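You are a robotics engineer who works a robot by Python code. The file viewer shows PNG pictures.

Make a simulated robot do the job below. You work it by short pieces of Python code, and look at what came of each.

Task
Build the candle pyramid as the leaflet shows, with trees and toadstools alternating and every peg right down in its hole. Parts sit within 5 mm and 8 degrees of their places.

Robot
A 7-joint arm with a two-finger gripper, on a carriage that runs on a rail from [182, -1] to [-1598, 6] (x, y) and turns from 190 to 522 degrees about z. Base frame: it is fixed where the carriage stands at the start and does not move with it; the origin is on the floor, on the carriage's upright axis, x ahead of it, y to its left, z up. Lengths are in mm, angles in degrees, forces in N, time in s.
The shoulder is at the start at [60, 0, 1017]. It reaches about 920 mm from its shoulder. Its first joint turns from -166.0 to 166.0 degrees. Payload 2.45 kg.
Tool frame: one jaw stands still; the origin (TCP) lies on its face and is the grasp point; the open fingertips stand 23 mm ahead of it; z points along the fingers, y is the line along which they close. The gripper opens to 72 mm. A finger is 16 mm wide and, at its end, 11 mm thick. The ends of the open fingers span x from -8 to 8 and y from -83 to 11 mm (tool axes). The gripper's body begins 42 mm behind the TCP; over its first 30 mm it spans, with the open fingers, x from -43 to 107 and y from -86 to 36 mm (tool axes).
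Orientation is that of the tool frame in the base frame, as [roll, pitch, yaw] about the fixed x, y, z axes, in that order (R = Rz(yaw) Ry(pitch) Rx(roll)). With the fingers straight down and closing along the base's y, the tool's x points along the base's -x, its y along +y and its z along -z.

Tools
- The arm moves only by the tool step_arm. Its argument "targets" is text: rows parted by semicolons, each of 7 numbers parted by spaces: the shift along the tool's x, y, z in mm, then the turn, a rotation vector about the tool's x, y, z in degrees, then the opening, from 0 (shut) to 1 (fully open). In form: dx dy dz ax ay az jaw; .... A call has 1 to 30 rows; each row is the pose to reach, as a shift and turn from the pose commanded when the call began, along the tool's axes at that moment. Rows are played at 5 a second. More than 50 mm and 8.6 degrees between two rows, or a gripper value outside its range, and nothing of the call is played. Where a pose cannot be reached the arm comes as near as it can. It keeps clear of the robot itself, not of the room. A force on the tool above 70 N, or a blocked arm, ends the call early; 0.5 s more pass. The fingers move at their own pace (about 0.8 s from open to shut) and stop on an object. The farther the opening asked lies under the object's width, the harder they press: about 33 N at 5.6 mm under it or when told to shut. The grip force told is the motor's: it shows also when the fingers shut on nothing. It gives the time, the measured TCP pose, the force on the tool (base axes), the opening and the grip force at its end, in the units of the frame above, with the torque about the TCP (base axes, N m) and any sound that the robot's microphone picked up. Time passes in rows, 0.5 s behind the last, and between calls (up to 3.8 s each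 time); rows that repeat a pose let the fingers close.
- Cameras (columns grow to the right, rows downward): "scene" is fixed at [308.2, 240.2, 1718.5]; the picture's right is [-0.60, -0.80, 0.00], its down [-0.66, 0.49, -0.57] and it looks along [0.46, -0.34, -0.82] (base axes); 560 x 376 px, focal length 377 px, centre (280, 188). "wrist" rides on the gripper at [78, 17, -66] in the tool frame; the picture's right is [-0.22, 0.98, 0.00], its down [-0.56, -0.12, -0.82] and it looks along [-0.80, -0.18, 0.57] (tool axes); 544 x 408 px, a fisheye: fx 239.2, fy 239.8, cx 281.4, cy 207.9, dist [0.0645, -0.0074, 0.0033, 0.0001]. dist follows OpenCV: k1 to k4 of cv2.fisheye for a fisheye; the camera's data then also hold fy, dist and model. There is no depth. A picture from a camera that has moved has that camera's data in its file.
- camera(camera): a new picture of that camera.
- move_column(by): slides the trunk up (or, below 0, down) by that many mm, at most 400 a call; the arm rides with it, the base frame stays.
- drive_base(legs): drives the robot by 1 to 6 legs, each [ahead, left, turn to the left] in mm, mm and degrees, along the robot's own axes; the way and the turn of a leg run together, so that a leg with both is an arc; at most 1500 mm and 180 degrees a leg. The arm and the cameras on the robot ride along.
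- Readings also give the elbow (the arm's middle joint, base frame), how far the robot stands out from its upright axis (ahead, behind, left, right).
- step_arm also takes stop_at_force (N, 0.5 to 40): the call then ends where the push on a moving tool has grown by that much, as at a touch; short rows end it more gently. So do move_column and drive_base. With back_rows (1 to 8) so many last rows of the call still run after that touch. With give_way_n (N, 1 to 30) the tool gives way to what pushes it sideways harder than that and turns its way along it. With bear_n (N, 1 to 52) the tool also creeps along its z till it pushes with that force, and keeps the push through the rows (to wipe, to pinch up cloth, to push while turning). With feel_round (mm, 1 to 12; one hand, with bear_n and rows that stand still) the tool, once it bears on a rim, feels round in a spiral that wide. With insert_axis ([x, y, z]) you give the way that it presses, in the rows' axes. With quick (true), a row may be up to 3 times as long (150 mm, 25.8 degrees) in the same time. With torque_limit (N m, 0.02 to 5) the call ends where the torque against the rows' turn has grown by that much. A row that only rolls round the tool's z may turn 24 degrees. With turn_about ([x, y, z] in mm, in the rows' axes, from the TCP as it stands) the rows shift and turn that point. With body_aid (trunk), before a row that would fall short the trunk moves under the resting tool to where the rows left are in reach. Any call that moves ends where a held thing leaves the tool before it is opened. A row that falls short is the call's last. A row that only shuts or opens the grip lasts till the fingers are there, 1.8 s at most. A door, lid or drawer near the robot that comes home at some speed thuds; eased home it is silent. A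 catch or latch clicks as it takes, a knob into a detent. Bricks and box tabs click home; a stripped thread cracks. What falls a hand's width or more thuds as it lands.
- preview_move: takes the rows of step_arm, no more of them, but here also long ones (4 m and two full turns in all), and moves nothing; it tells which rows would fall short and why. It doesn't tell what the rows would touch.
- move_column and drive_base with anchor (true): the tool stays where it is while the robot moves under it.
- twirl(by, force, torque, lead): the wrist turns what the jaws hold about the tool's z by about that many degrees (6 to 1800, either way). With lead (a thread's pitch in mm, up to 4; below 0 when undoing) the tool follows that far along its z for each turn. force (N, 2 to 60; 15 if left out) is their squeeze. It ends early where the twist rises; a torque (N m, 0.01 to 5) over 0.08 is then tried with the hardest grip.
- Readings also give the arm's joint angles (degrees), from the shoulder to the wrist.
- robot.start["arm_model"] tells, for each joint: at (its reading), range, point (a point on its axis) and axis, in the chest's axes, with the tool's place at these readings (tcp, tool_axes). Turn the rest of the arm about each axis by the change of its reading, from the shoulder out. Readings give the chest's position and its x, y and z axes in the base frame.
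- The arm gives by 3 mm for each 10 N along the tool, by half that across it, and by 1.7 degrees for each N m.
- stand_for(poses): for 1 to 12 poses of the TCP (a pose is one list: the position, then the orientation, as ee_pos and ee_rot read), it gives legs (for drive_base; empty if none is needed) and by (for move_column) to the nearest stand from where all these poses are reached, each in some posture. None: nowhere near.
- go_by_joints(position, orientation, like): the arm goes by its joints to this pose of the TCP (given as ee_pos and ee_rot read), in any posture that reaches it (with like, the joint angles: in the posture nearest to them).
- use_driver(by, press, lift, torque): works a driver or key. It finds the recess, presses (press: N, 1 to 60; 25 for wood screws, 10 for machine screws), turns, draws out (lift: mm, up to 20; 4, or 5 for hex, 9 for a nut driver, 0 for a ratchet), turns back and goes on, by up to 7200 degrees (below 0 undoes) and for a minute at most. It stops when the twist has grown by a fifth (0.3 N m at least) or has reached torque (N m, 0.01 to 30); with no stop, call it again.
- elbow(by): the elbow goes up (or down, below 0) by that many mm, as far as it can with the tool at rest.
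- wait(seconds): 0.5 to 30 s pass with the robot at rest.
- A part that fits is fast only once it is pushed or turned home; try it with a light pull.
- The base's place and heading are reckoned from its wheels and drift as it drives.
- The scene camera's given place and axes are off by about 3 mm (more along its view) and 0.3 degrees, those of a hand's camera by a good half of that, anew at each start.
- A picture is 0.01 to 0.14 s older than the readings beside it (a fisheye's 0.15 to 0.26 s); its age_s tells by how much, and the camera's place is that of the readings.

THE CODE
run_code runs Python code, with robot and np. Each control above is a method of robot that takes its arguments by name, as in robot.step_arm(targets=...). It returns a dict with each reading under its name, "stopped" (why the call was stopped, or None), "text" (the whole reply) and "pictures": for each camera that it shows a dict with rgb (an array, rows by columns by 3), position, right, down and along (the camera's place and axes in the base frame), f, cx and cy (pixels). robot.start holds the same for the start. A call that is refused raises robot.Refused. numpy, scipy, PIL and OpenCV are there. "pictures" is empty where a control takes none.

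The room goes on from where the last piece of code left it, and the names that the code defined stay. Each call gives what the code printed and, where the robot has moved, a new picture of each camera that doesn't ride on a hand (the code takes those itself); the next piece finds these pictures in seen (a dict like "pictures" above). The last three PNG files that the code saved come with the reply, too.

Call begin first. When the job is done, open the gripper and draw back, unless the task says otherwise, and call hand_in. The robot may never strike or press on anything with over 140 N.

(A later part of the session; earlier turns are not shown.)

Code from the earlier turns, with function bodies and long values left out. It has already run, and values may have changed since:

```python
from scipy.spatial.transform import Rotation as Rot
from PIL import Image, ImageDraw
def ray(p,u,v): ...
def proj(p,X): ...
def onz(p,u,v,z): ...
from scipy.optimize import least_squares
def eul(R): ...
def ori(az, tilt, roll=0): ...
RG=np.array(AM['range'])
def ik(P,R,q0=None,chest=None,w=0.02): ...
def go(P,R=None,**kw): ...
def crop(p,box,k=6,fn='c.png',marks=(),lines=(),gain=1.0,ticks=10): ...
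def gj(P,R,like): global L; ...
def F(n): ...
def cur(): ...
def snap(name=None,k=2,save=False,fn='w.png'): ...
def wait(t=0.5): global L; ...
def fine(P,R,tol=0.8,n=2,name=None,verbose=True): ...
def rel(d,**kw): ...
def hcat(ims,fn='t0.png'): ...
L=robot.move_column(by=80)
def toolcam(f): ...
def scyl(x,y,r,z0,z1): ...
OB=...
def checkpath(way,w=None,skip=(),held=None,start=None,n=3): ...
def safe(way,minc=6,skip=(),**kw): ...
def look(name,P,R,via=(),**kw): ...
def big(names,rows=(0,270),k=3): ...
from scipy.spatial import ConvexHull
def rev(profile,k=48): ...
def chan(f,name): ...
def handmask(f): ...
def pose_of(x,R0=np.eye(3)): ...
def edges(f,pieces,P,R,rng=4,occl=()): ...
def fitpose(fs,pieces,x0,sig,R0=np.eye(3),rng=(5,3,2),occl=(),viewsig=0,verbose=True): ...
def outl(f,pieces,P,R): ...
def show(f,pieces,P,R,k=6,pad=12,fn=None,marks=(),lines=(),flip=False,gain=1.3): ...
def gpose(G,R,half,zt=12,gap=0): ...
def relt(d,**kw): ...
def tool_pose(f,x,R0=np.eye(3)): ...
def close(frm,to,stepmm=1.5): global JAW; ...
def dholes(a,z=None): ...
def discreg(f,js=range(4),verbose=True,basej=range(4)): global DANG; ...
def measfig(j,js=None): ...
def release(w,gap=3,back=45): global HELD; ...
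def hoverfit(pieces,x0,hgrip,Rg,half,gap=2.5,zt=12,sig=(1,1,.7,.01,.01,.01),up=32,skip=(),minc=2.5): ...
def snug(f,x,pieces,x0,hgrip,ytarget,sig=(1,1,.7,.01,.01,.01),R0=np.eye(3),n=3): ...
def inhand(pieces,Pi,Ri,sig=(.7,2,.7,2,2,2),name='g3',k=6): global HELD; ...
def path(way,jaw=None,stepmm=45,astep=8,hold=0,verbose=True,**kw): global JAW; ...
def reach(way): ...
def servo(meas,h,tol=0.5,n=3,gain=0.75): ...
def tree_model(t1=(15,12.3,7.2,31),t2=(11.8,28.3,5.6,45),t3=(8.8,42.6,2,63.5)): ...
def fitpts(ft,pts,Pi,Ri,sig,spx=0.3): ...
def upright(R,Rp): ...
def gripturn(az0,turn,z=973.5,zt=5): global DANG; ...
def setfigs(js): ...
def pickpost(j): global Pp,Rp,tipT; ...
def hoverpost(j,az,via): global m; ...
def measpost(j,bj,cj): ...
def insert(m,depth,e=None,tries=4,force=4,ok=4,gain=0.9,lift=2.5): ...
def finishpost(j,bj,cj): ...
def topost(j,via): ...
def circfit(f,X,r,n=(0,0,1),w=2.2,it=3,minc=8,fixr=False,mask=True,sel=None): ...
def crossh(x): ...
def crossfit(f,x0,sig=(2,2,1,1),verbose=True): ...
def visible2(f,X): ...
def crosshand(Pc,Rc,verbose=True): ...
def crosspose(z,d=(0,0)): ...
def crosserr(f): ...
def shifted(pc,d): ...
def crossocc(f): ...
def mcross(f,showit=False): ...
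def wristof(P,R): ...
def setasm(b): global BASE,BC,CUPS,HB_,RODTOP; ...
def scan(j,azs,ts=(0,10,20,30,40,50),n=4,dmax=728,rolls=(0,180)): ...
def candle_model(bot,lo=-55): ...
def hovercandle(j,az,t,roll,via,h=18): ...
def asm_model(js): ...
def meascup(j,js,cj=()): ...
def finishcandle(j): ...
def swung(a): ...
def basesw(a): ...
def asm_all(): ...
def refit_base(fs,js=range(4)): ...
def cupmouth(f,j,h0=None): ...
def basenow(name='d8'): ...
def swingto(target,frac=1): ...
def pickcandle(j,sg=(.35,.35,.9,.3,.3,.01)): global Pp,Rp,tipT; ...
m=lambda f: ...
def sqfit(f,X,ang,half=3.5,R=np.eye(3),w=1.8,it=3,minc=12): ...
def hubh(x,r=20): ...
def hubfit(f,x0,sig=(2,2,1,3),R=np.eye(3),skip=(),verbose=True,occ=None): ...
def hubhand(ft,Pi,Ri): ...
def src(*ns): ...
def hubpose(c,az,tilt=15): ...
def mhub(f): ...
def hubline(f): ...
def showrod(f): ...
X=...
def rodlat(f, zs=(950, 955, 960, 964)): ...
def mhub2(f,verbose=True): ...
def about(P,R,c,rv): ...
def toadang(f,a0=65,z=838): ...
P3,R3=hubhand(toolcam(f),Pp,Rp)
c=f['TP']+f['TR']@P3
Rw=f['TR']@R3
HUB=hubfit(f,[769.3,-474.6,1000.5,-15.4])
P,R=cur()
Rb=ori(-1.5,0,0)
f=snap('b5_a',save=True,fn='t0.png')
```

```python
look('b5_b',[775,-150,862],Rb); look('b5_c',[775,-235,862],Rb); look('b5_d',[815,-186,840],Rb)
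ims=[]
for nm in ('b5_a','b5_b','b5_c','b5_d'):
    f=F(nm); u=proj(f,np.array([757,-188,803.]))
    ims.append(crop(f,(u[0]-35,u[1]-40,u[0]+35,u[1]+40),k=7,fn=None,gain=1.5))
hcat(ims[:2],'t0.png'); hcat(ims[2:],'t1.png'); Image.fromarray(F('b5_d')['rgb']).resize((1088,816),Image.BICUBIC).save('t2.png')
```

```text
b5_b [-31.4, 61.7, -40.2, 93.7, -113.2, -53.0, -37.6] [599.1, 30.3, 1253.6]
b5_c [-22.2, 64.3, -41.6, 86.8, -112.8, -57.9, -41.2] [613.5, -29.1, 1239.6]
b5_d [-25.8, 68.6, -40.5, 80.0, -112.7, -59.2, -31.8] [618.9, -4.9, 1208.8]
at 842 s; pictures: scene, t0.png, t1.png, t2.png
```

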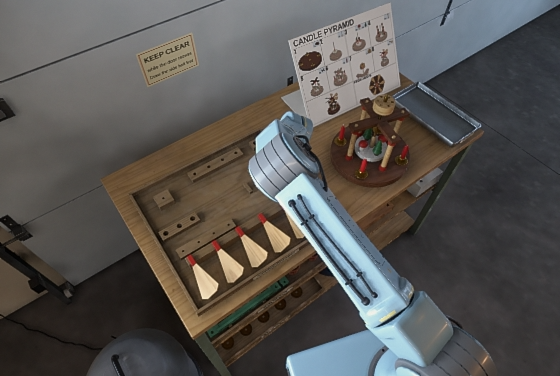

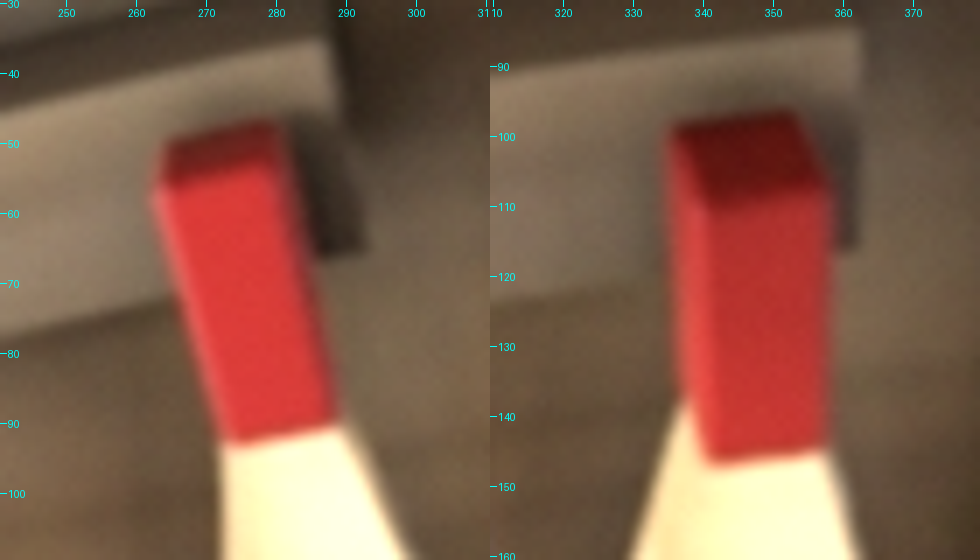

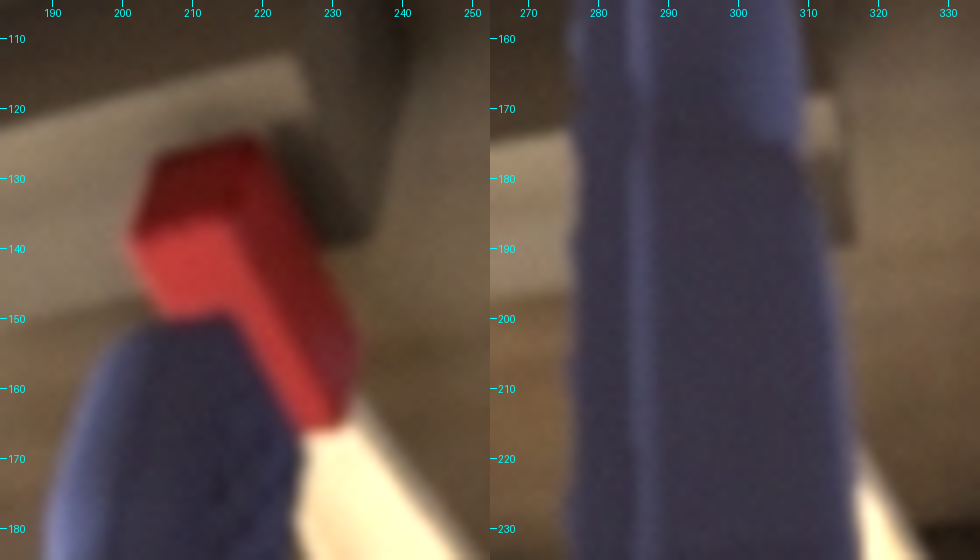

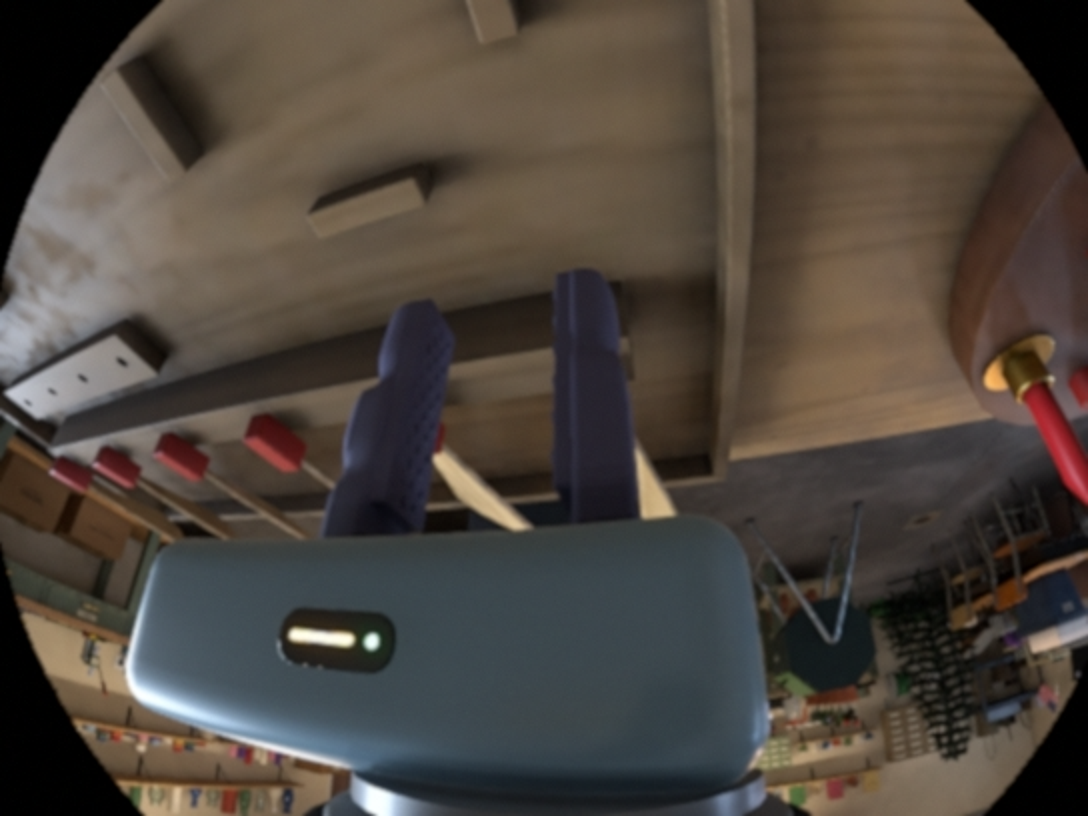

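```python
obs={'b5_a':[((0,1,1),(262.3,57.3)),((0,-1,1),(280,54)),((1,1,1),(272.5,94.5)),((1,-1,1),(289.3,91.3)),((0,1,0),(264.3,50.3)),((0,-1,0),(280.5,46.7))],
'b5_b':[((0,1,1),(340.3,110.7)),((0,-1,1),(358.5,108.5)),((1,1,1),(340.5,147.3)),((1,-1,1),(357.7,145)),((0,1,0),(334.7,98.5)),((0,-1,0),(353.3,96))],
'b5_c':[((0,1,1),(200.7,138.5)),((0,-1,1),(215.5,135.5)),((0,1,0),(204.5,126.7)),((0,-1,0),(219.5,123.5)),((1,-1,1),(231,166)),((1,-1,0),(234.5,154))]}
def res(x):
    P_,R_=pose_of(x[:6],np.eye(3)); o=[]
    for i,(nm,ob) in enumerate(obs.items()):
        X=np.array([[-a*x[6],b*x[7]/2,c*x[8]] for (a,b,c),_ in ob]); U=np.array([u for _,u in ob])
        o.append(((proj(F(nm),P_+x[9+3*i:12+3*i]+X@R_.T)-U)/.4).ravel())
    return np.r_[np.concatenate(o),x[9:]/0.6,x[3:6]/5]
s=least_squares(res,np.r_[771,-188,796,0,0,0,30,12,16,np.zeros(9)]); print(s.x,np.abs(s.fun).max())
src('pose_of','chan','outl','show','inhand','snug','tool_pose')
```

```text
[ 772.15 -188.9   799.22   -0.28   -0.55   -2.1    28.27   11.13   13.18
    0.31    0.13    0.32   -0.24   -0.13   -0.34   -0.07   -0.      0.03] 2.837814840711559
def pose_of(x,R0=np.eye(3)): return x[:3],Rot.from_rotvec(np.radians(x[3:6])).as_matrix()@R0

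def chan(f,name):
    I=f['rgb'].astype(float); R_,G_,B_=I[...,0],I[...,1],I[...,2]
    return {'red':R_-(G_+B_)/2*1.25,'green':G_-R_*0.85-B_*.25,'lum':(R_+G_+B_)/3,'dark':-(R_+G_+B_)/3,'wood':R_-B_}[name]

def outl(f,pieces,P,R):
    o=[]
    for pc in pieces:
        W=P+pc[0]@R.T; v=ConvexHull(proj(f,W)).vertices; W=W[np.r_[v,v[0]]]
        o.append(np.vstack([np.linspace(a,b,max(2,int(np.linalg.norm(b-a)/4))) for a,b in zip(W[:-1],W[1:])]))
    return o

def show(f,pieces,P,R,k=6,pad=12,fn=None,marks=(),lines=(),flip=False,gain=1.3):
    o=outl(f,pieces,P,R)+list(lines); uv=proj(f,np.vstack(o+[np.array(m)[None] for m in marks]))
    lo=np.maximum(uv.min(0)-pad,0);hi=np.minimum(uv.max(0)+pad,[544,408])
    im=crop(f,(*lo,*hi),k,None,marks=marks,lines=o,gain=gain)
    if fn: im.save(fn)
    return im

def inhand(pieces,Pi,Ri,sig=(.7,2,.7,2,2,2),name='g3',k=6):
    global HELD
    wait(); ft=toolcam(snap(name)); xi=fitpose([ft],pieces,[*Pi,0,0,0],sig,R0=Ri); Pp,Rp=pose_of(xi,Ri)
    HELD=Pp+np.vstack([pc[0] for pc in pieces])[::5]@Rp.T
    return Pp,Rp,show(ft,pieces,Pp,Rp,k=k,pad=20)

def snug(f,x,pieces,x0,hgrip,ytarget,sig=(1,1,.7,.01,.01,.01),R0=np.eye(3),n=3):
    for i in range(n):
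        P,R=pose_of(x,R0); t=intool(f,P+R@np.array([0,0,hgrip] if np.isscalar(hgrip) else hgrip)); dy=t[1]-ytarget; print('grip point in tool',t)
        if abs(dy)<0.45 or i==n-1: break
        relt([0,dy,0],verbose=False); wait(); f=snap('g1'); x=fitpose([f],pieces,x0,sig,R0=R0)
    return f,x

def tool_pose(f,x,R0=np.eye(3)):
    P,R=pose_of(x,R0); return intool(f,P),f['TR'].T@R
at 842 s; pictures: none, as the robot has not moved
```

```python
def blk(Lb=28,W=12,Hb=14): return [(np.array([[a,b,c] for a in (0,-Lb) for b in (-W/2,W/2) for c in (0,Hb)],float),'red')]
fs=[F(n) for n in ('b5_a','b5_b','b5_c')]
for dims in ((28,12,14),(28,11,13),(29,11.5,13),(28,11,14),(30,12,14)):
    print(dims,end=' '); x=fitpose(fs,blk(*dims),[772.2,-188.9,799,0,0,-2],(2,2,2,1,1,2),viewsig=0.5)
BLK=blk(28,11.5,13.5); x=fitpose(fs,BLK,[772.2,-188.9,799,0,0,-2],(2,2,2,1,1,2),viewsig=0.5)
hcat([show(f,BLK,*pose_of(x),k=6) for f in fs],'t0.png')
```

```text
(28, 12, 14) fit [ 770.48 -188.23  795.95   -0.     -0.38   -2.23] [(82, 0.27, 0.35), (91, 0.38, 0.38), (55, 0.17, 0.22)] [ 0.8   0.08 -0.4  -0.48 -0.82 -0.2  -0.42  0.78  0.41]
(28, 11, 13) fit [ 772.5  -188.51  799.73    0.62   -0.81   -1.91] [(81, -0.05, 0.15), (90, -0.04, 0.12), (55, -0.08, 0.24)] [ 0.37  0.33  0.05 -0.05  0.12 -0.04 -0.3  -0.43  0.04]
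(29, 11.5, 13) fit [ 771.21 -188.16  796.99    0.55   -1.04   -1.98] [(82, 0.12, 0.18), (91, 0.09, 0.12), (56, 0.04, 0.17)] [ 0.76  0.31 -0.5  -0.39 -0.71 -0.08 -0.44  0.44  0.45]
(28, 11, 14) fit [ 771.84 -188.32  798.13    0.63   -1.02   -1.91] [(82, -0.02, 0.12), (91, 0.01, 0.12), (56, -0.02, 0.21)] [ 0.57  0.3  -0.13 -0.2  -0.22 -0.14 -0.4  -0.04  0.22]
(30, 12, 14) fit [ 769.75 -187.83  793.49    0.36   -1.03   -2.22] [(83, 0.34, 0.36), (92, 0.33, 0.33), (57, 0.29, 0.29)] [ 1.08  0.2  -0.88 -0.5  -1.56 -0.35 -0.73  1.43  0.88]
fit [ 771.3  -188.3   797.49    0.34   -0.43   -2.04] [(82, 0.17, 0.25), (91, 0.13, 0.14), (54, 0.07, 0.13)] [ 0.6   0.24 -0.23 -0.3  -0.45 -0.12 -0.35  0.24  0.25]
at 842 s; pictures: t0.png
```

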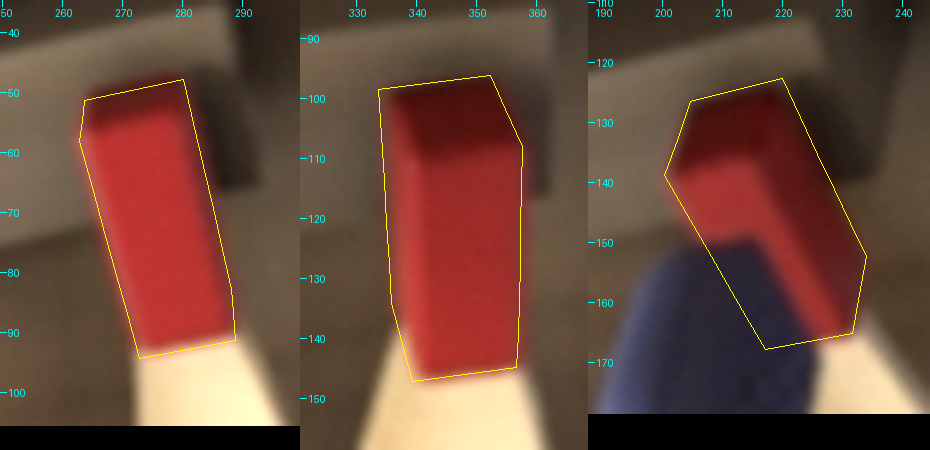

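```python
BLK=blk(28,11,13.5); GL_=np.array([-18.5,0,2.5])   # fingertip centre in block frame
xb=np.array([772.3,-188.5,799.2,0,0,-2.0])
def blade_grasp(xb,gap,up=0):
    P_,R_=pose_of(np.r_[xb[:3],0,0,xb[5]]); Rt=ori(xb[5],0,0)
    return gpose(P_+R_@GL_+[0,0,up],Rt,5.5,23,gap),Rt
Pg,Rg=blade_grasp(xb,4,22)
P,R=cur(); safe([(P+[0,0,15],R),(Pg+[0,0,10],Rg),(Pg,Rg)],jaw=22/72,minc=4)
f=fine(Pg,Rg,n=1,tol=1,name='g0'); x=fitpose([f],BLK,xb,(1.5,1.5,.3,.5,.5,2)); print(tool_pose(f,x)[0])
show(f,BLK,*pose_of(x),k=6,pad=30,fn='t0.png')
```

```text
Traceback (most recent call last):
  File "code162", line 7, in <module>
    P,R=cur(); safe([(P+[0,0,15],R),(Pg+[0,0,10],Rg),(Pg,Rg)],jaw=22/72,minc=4)
               ~~~~^^^^^^^^^^^^^^^^^^^^^^^^^^^^^^^^^^^^^^^^^^^^^^^^^^^^^^^^^^^^
  File "code39", line 63, in safe
    raise RuntimeError('not moved: %s | %s'%(cl,t))
RuntimeError: not moved: [(3.5, 'ffix', 'blade5'), (4.3, 'fmov', 'blade5'), (7.7, 'ffix', 'bladeblk5')] | every row is in reach
at 842 s; pictures: scene
```

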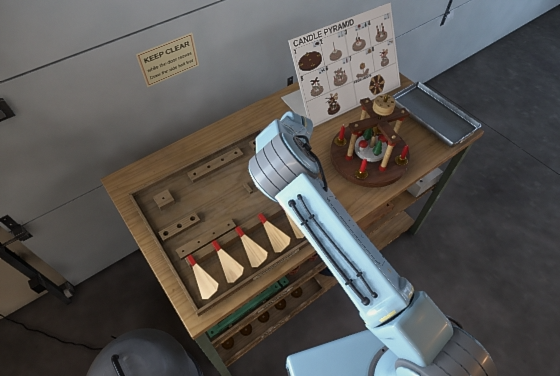

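```python
P,R=cur(); safe([(P+[0,0,15],R),(Pg+[0,0,10],Rg),(Pg,Rg)],jaw=22/72,minc=4,skip=('blade5',))
f=fine(Pg,Rg,n=1,tol=1,name='g0'); x=fitpose([f],BLK,xb,(1.5,1.5,.3,.5,.5,2)); print(tool_pose(f,x)[0])
show(f,BLK,*pose_of(x),k=6,pad=30,fn='t0.png')
```

```text
pos [755.6, -196.3, 845.0] rot [-180.0, -0.1, -1.9] F [1.0, -0.6, 0.1] M [0.05, -0.01, 0.02] w 21.5 gf 0.1 stop None
fine 1 [-0.33 -1.53  0.21] [-0.03  0.   -0.09] F [0.3, -0.3, -0.3]
fit [ 772.32 -188.45  799.22   -0.62   -0.11   -1.52] [(88, -0.15, 0.25)] 
[18.25 -7.96 47.27]
at 845 s; pictures: scene, t0.png
```

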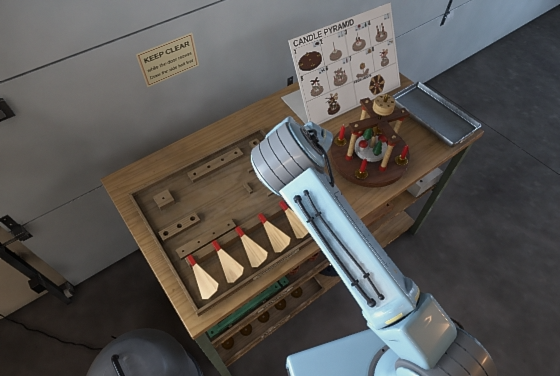

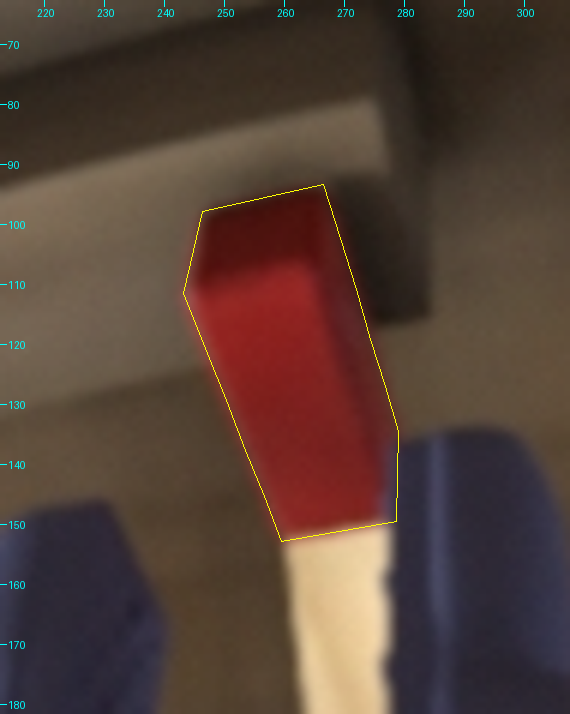

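```python
xb=np.r_[x[:3],0,0,(x[5]-2)/2]
Pg,Rg=blade_grasp(xb,2.5); r=go(Pg,Rg,stop_at_force=3); wait(); f=snap('g1')
x=fitpose([f],BLK,xb,(1.5,1.5,.3,.5,.5,2)); t=tool_pose(f,x)[0]; print(t)
f,x=snug(f,x,BLK,xb,[-18.5,0,7],-6.0,sig=(1.5,1.5,.3,.5,.5,1))
im0=show(f,BLK,*pose_of(x),k=5,pad=30); Pi,Ri=tool_pose(f,x); print(Pi,L['wrist_force'])
im0.save('t0.png')
```

```text
pos [754.4, -197.0, 824.4] rot [-180.0, 0.0, -1.9] F [0.3, 0.4, 0.6] M [-0.02, 0.04, 0.01] w 21.5 gf 0.1 stop None
fit [ 772.15 -188.1   799.09   -0.24   -0.32   -0.25] [(82, 0.15, 0.32)] 
[18.15 -9.14 25.21]
grip point in tool [-0.38 -8.62 18.31]
fit [ 772.79 -188.74  799.12   -0.2    -0.3    -0.49] [(78, 0.01, 0.31)] 
grip point in tool [-0.58 -5.76 18.4 ]
[17.95 -6.18 25.32] [0.2, -0.3, 0.5]
at 848 s; pictures: scene, t0.png
```

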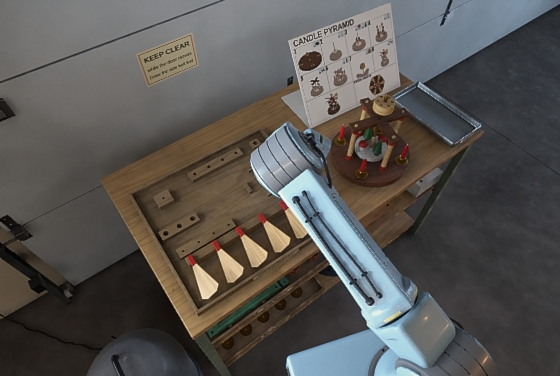

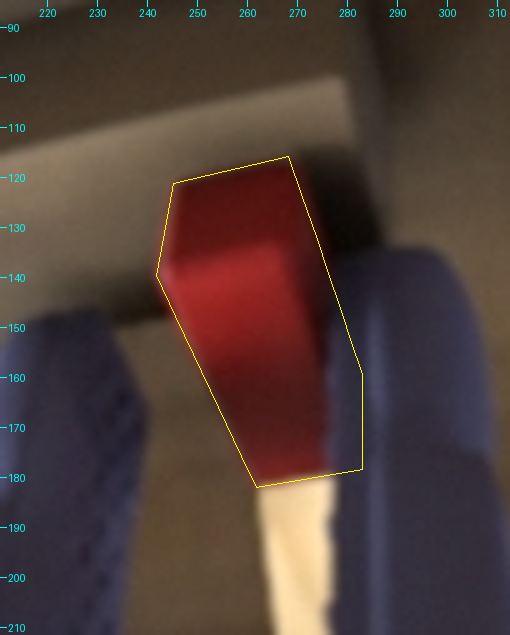

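```python
close(20,9); r=rel([0,0,30],stop_at_force=6,stepmm=3); wait(); f=snap('g3',save=True,fn='t1.png'); print(L['wrist_force'],L['moment'],L['gripper_width'])
ft=toolcam(f); crop(f,(220,80,310,200),k=8,fn='t0.png',gain=1.6)
```

```text
closed 10.9 33.0 F [-0.1, 0.6, -0.4] None
pos [754.3, -193.8, 854.3] rot [-180.0, -0.1, -1.9] F [0.6, -0.3, 0.0] M [0.01, -0.03, 0.01] w 10.9 gf 33.1 stop None
[-0.6, -0.6, 0.1] [0.04, -0.02, -0.01] 10.9
at 854 s; pictures: scene, t1.png, t0.png
```

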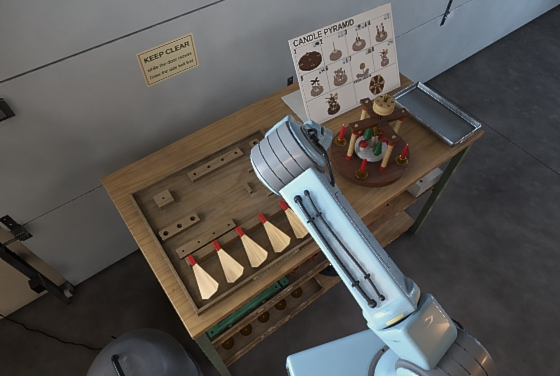

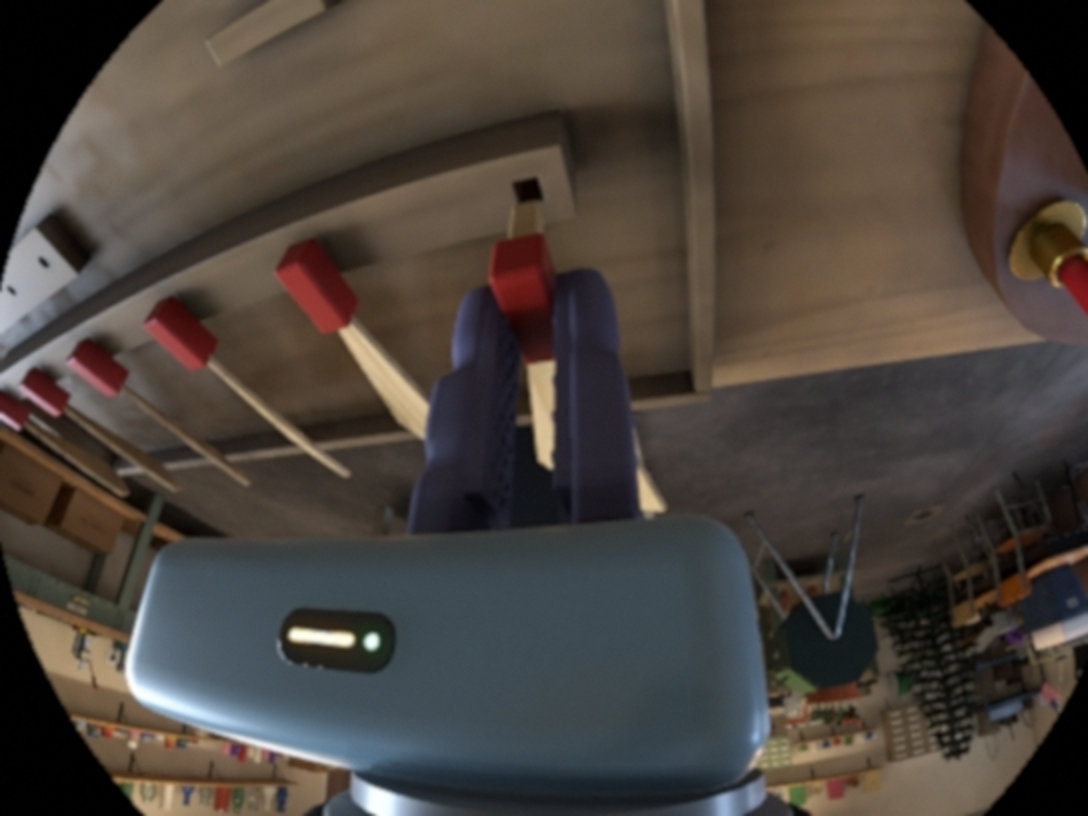

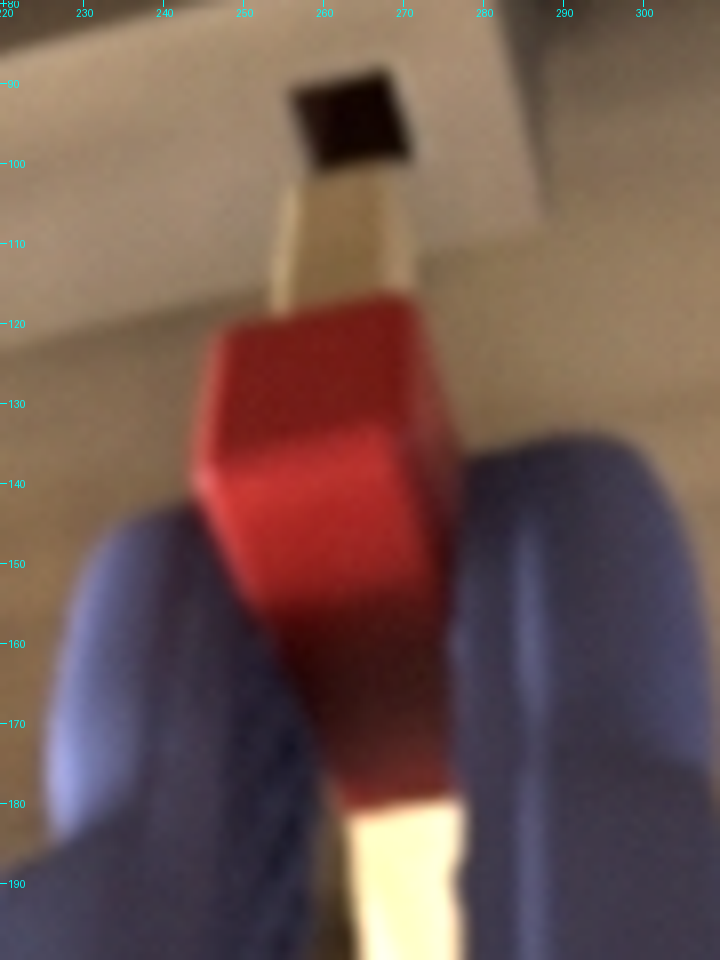

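```python
f=F('g3'); ft=toolcam(f)
xi=fitpose([ft],BLK,[Pi[0],-5.5,Pi[2],0,0,0],(.7,1,.5,1,1,1),R0=np.diag([1.,-1,-1])); Pp,Rp=pose_of(xi,np.diag([1.,-1,-1]))
X=onz(f,(263.3,94.3),799.2); print(X, sqfit(f,X,-1.6,3.35))
P,R=cur(); look('rk1',P+[-5,30,10],R); look('rk2',P+[25,-35,25],R)
hs=[]
for nm in ('g3','rk1','rk2'):
    o=sqfit(F(nm),X,-1.6,3.35); print(nm,o); hs.append((F(nm),o[0]) if o else None)
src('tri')
hcat([crop(F(nm),(235,80,295,145),k=8,fn=None,gain=1.6) for nm in ('rk1','rk2')],'t0.png')
```

```text
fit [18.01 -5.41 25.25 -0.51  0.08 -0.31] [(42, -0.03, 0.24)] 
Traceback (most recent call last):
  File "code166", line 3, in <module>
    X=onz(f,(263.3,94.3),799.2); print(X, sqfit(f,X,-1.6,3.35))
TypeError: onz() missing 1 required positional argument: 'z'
at 854 s; pictures: none, as the robot has not moved
```

```python
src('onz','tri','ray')
X=onz(f,263.3,94.3,799.2); print(X, sqfit(f,X,-1.6,3.35))
P,R=cur(); look('rk1',P+[-5,30,12],R,minc=2); look('rk2',P+[-10,-40,25],R,minc=2)
hs=[]
for nm in ('g3','rk1','rk2'):
    o=sqfit(F(nm),X,-1.6,3.35); print(nm,o); hs.append((F(nm),o[0]) if o else None)
hcat([crop(F(nm),(235,80,295,145),k=8,fn=None,gain=1.6) for nm in ('rk1','rk2')],'t0.png')
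```

```text
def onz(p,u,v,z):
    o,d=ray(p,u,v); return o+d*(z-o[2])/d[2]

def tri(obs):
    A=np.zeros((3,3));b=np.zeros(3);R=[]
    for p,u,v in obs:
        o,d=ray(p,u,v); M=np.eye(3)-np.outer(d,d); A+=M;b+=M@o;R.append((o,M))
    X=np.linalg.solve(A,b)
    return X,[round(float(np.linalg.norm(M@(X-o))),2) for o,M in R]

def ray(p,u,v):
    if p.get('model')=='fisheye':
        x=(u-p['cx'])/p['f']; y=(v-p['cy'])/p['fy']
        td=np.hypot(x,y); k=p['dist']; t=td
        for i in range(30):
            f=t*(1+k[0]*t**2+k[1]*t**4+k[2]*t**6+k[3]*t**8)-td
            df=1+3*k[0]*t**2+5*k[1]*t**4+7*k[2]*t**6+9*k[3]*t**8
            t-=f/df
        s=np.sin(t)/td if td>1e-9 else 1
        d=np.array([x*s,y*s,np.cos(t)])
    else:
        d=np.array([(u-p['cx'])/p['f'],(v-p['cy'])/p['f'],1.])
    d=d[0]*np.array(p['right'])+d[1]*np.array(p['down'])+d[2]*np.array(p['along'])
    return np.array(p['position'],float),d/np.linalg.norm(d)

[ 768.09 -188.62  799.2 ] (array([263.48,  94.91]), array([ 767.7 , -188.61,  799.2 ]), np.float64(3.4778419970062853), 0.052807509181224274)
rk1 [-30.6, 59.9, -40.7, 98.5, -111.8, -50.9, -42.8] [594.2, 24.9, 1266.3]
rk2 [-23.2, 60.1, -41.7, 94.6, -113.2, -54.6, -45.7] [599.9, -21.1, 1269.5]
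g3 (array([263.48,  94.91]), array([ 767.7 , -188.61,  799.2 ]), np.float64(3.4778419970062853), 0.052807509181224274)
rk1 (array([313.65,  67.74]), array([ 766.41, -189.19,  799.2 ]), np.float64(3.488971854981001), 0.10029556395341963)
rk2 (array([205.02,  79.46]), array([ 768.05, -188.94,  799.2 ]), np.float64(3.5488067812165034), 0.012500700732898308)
at 856 s; pictures: scene, t0.png
```

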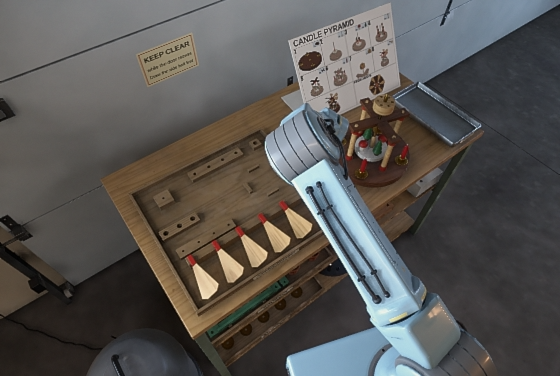

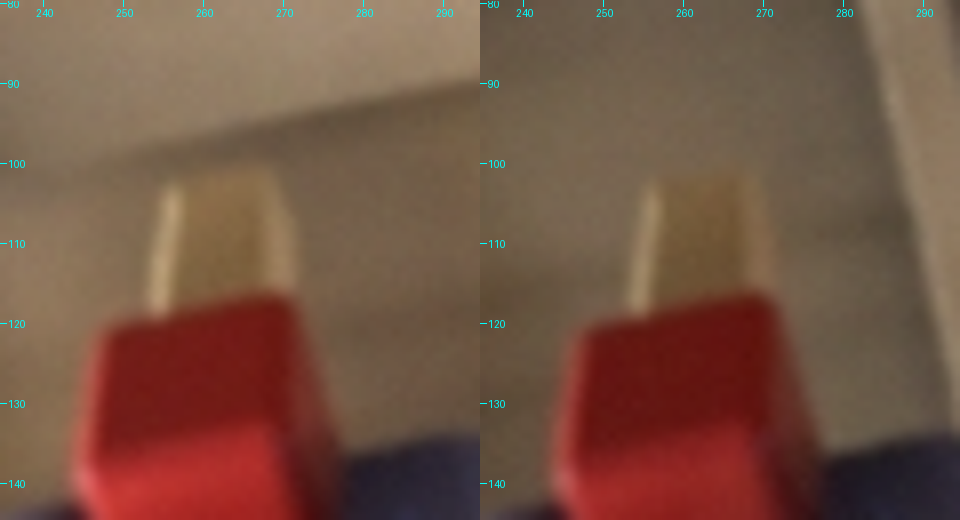

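```python
ft=toolcam(F('rk1'))
o,d=ray(ft,262.5,101.0)
for xx in (-2.0,-2.5,-3):
    ol=Rp.T@(o-Pp); dl=Rp.T@d; t=(xx-ol[0])/dl[0]; print(ol+t*dl)
LP=19.
PEG=np.array([[-5+a*s,b*s,z] for a in (-1,1) for b in (-1,1) for s,z in ((3.1,0),(3.1,-LP+2),(2.4,-LP))])
PLATE=np.array([[-28-u*107,v*(8+u*24),7+w*(7+u*18)] for u in np.linspace(0,1,12) for v in np.linspace(-1,1,7) for w in np.linspace(-1,1,5)])
show(ft,BLK+[(PEG,None)],Pp,Rp,k=8,fn='t0.png')
HELD=Pp+np.vstack([BLK[0][0],PEG,PLATE])@Rp.T
def bladepose(H,j,h):
    # tool pose that puts the peg tip h above hole j of hub H
    a=H[3]+60*j; Rb_=Rot.from_euler('z',a+180,degrees=True).as_matrix(); Rt=Rb_@Rp.T
    tip=hubh(H)[j]+[0,0,h]; return tip-Rt@(Pp+Rp@[-5,0,-LP]),Rt
Pa,Ra=bladepose(HUB,3,25); print(Pa,eul(Ra))
P,R=cur(); way=[(P+[-10,0,100],R),([720,-280,1075],ori(-8,0,0)),(Pa+[0,0,10],Ra),(Pa,Ra)]
print(checkpath(way,held=HELD,skip=('blade5','bladeblk5')),reach(way))
```

```text
[ -2.    -0.18 -18.75]
[ -2.5    0.02 -19.67]
[ -3.     0.22 -20.59]
[ 736.05 -470.45 1069.68] [-179.49    0.08  -16.16]
[(12.2, 'held', 'finial'), (25.0, 'held', 'hub'), (28.1, 'fmov', 'finial')] every row is in reach
at 856 s; pictures: scene, t0.png
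```

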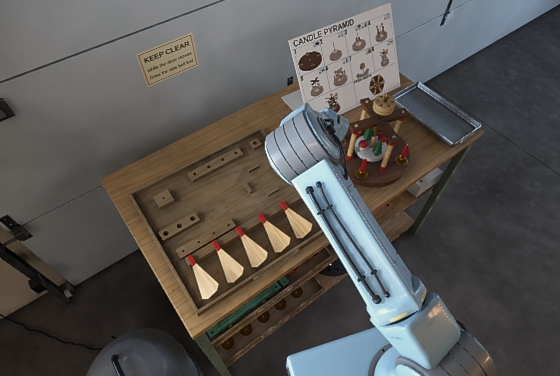

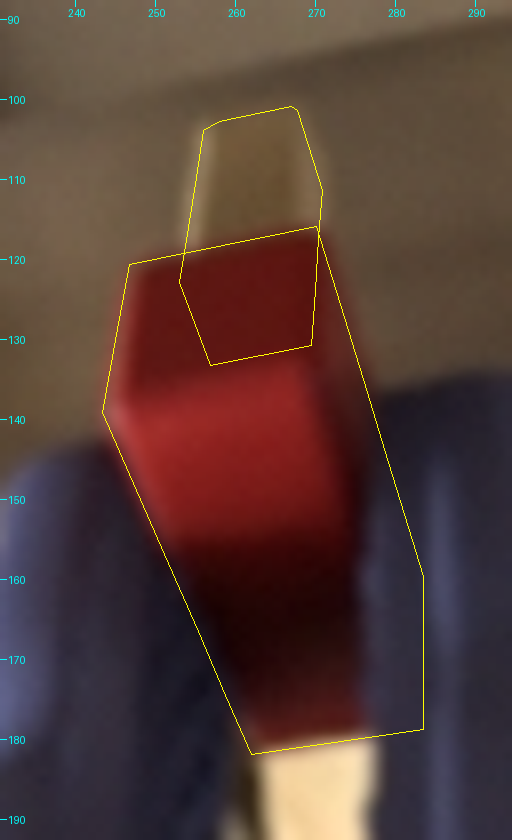

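```python
LP=19.5
for k in ('blade5','bladeblk5'): OB.pop(k,None)
safe(way); wait(); f=snap('p0',save=True,fn='t1.png'); print(L['joint angles'],L['elbow'])
def occf(f,extra=()):
    hs=[ConvexHull(proj(f,f['TP']+(Pp+pts@Rp.T)@f['TR'].T)) for pts in (BLK[0][0],PEG)]+[ConvexHull(proj(f,e)) for e in extra]
    return lambda u,r: any((h.equations@np.r_[u,1]).max()<r for h in hs)
H=hubfit(f,HUB,occ=occf(f))
def sqline(H,j,h=3.4):
    a=np.radians(H[3]+60*j); u=np.array([np.cos(a),np.sin(a),0]); v=np.array([-u[1],u[0],0]); c=hubh(H)[j]
    return [c+h*(p*u+q*v) for p,q in ((1,1),(1,-1),(-1,-1),(-1,1),(1,1))]
def showhub(f,H,k=6):
    u=proj(f,H[:3]); return crop(f,(u[0]-65,max(u[1]-55,0),u[0]+65,u[1]+85),k=k,fn=None,lines=[sqline(H,j) for j in range(6)])
showhub(f,H).save('t0.png')
```

```text
pos [737.9, -471.4, 1068.3] rot [-179.4, -0.1, -15.8] F [-0.5, -0.2, 0.0] M [0.01, -0.01, 0.03] w 10.9 gf 33.2 stop None
[6.6, 60.0, -44.2, 49.2, -111.8, -98.6, -12.7] [546.8, -203.9, 1267.8]
hub [ 768.86 -474.01 1000.28  -15.72] [0, 1, 2, 3, 4, 5] 0.4
at 859 s; pictures: scene, t1.png, t0.png
```

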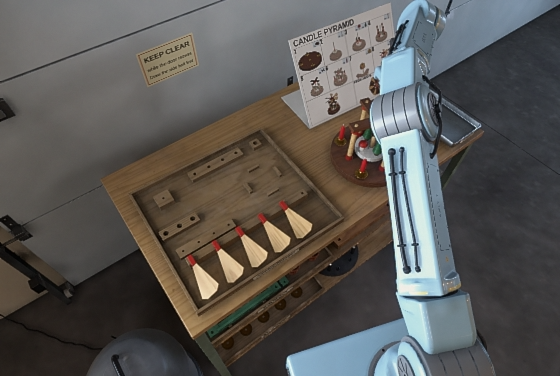

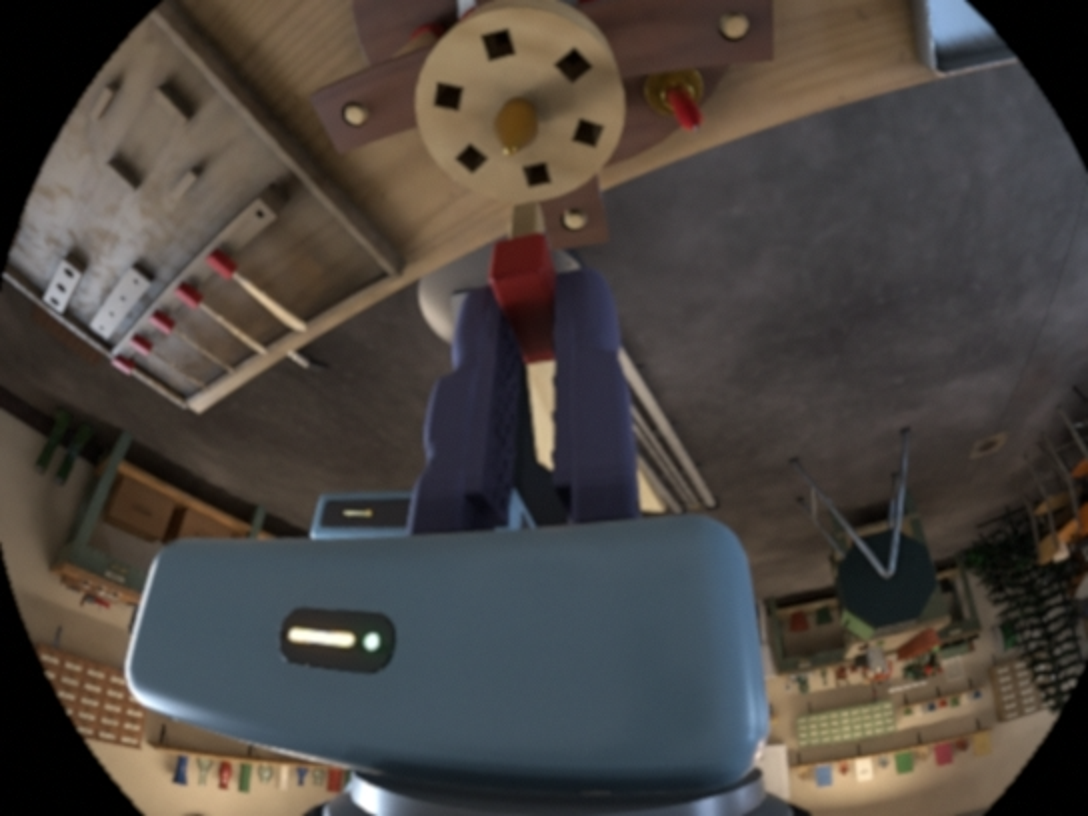

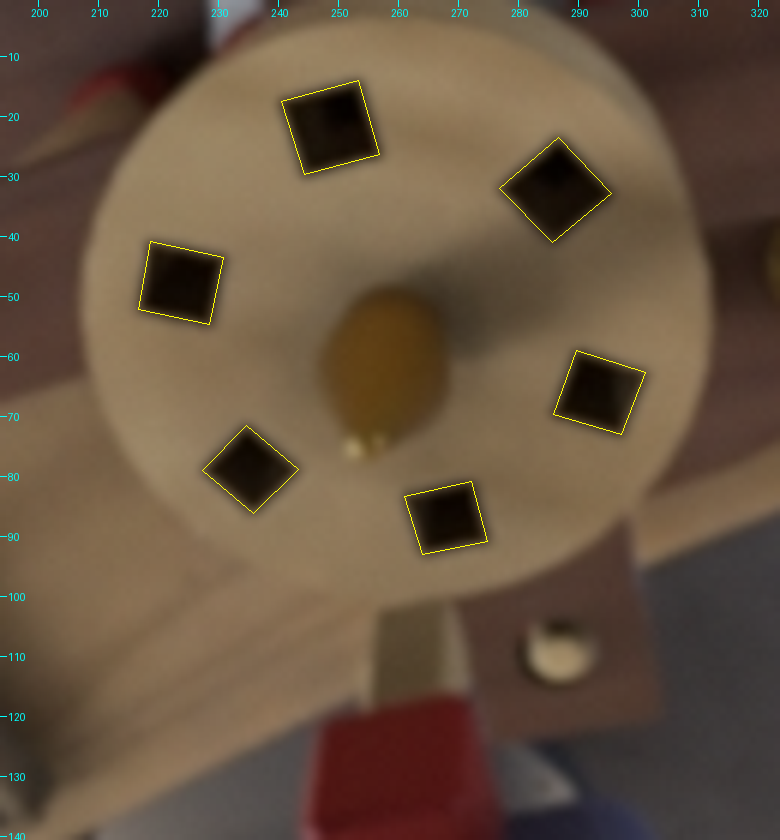

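```python
HUB=H.copy(); JH=3; SKIP=()
def tipof(f): return f['TP']+f['TR']@(Pp+Rp@[-5,0,-LP])
def mblade(f):
    global HL
    HL=hubfit(f,HUB,sig=(1.5,1.5,.7,4),occ=occf(f),skip=SKIP)
    Rw=f['TR']@Rp; da=(np.degrees(np.arctan2(Rw[1,0],Rw[0,0]))-HL[3]-60*JH)%360-180
    print('   yaw off %.1f'%da,'axis',Rw[:,2].round(3))
    return tipof(f)-hubh(HL)[JH]
e=mblade(f); print(e)
rel([-e[0],-e[1],-(e[2]-7)],stop_at_force=3,verbose=False)
e=servo(mblade,2.5,tol=0.5,n=3,gain=0.7)
showhub(F('last'),HL).save('t0.png')
```

```text
hub [ 768.86 -474.   1000.26  -15.72] [0, 1, 2, 3, 4, 5] 0.4
   yaw off 0.3 axis [-0. -0.  1.]
[ 1.37  0.37 23.03]
hub [ 769.26 -474.06 1001.19  -15.81] [0, 1, 2, 4, 5] 0.7
   yaw off 0.4 axis [-0. -0.  1.]
  e [-0.   -0.17  6.54] F [0.1, 0.7, -0.5]
hub [ 768.18 -474.6  1001.32  -15.77] [0, 1, 2, 4, 5] 0.6
   yaw off 0.3 axis [-0. -0.  1.]
  e [ 0.03 -0.22  2.99] F [-0.6, 0.5, -0.1]
at 862 s; pictures: scene, t0.png
```

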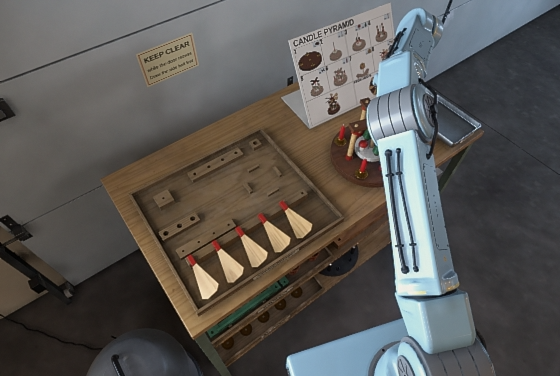

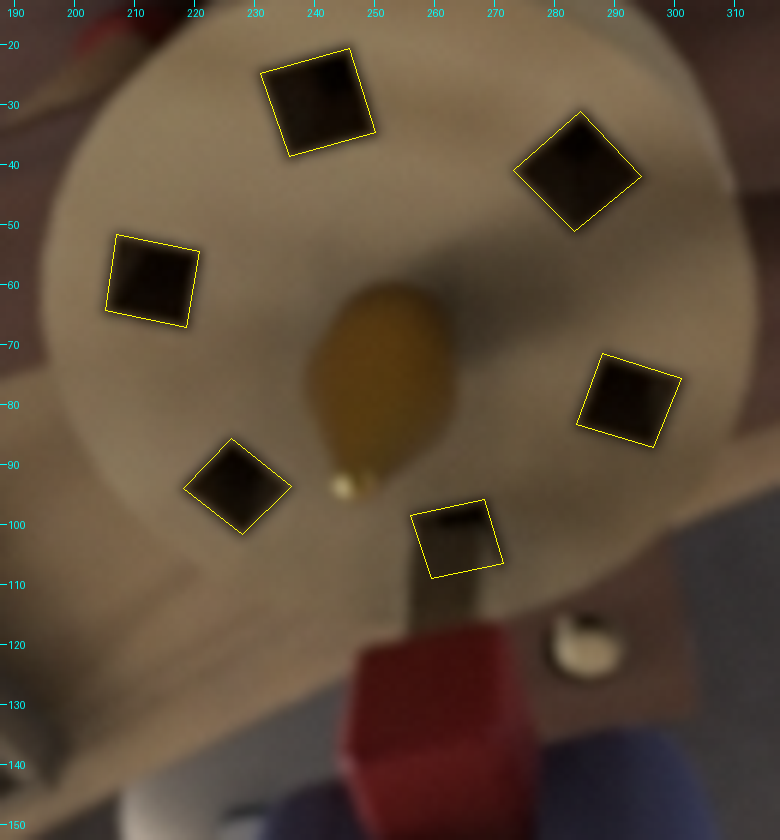

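```python
r=rel([0,0,-(e[2]+LP+4)],stop_at_force=3,stepmm=1.5); wait(); f=snap('last'); e=mblade(f); print(e,L['wrist_force'],L['moment'])
showhub(f,HL).save('t0.png')
```

```text
pos [735.4, -471.5, 1026.6] rot [-179.4, 0.1, -15.7] F [0.6, 0.3, 1.0] M [0.0, 0.01, 0.02] w 10.9 gf 32.6 stop stopped in row 18: the force on the tool changed by as much as was asked; the commanded pose now lies on the row's line, as far along as the tool got
hub [ 768.4  -473.99 1001.21  -13.01] [0, 1, 2, 4, 5] 1.8
   yaw off -2.4 axis [-0. -0.  1.]
[  0.29   0.29 -19.74] [-1.2, -0.3, 0.3] [-0.01, 0.0, 0.0]
at 867 s; pictures: scene, t0.png
```

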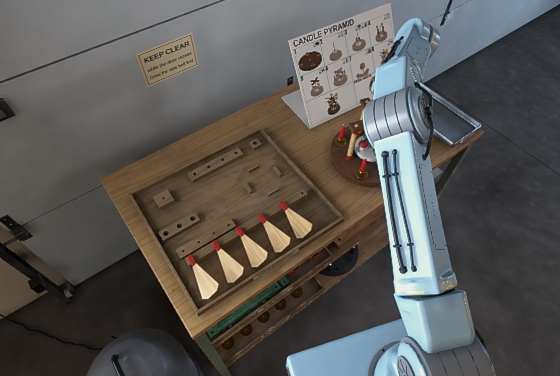

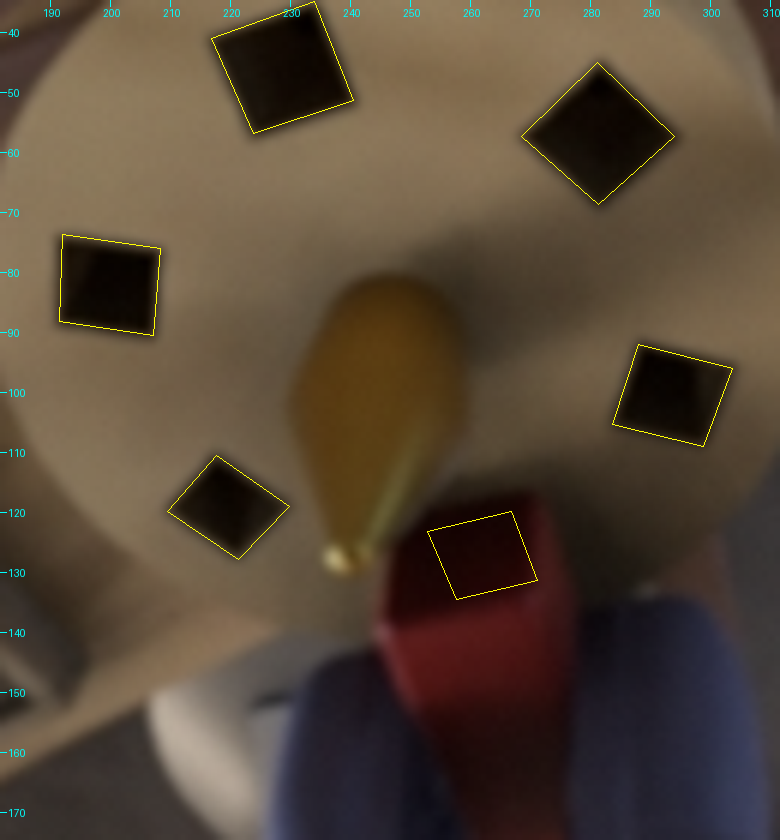

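```python
def turnrotor(by,force=3):
    P,R=cur(); f=F('last'); Rw=R@Rp; c=P+R@(Pp+Rp@[15,0,0])   # hub centre as the held blade sees it
    c2=np.array([768.8,-474.2,c[2]]); n=int(np.ceil(abs(by)/10)); way=[]
    for i in range(1,n+1):
        p,q=about(P,R,c,[0,0,by*i/n]); way.append((p+(c2-c)*i/n,q))
    print('centre',c); t=reach(way)
    if 'every row' not in t: raise RuntimeError(t)
    r=path(way,astep=4,stop_at_force=force); wait(); print(L['wrist_force'],L['moment'],L['joint angles']); return r
r=turnrotor(-60)
f=snap('last',save=True,fn='t0.png'); HUB[3]-=60; e=mblade(f); print(e)
```

```text
centre [ 768.45 -474.51 1000.99]
pos [756.2, -443.8, 1027.3] rot [-179.5, -0.2, -75.8] F [0.4, 0.9, 2.8] M [-0.02, -0.01, -0.03] w 10.9 gf 32.8 stop None
[-0.1, 0.5, 2.6] [-0.03, 0.02, -0.03] [0.5, 63.1, -50.1, 55.4, -107.6, -92.4, 42.8]
hub [ 770.13 -474.39 1001.77  -73.75] [0, 1, 2, 4, 5] 1.6
   yaw off -1.8 axis [-0.  0.  1.]
[  0.56  -0.2  -19.73]
at 871 s; pictures: scene, t0.png
```

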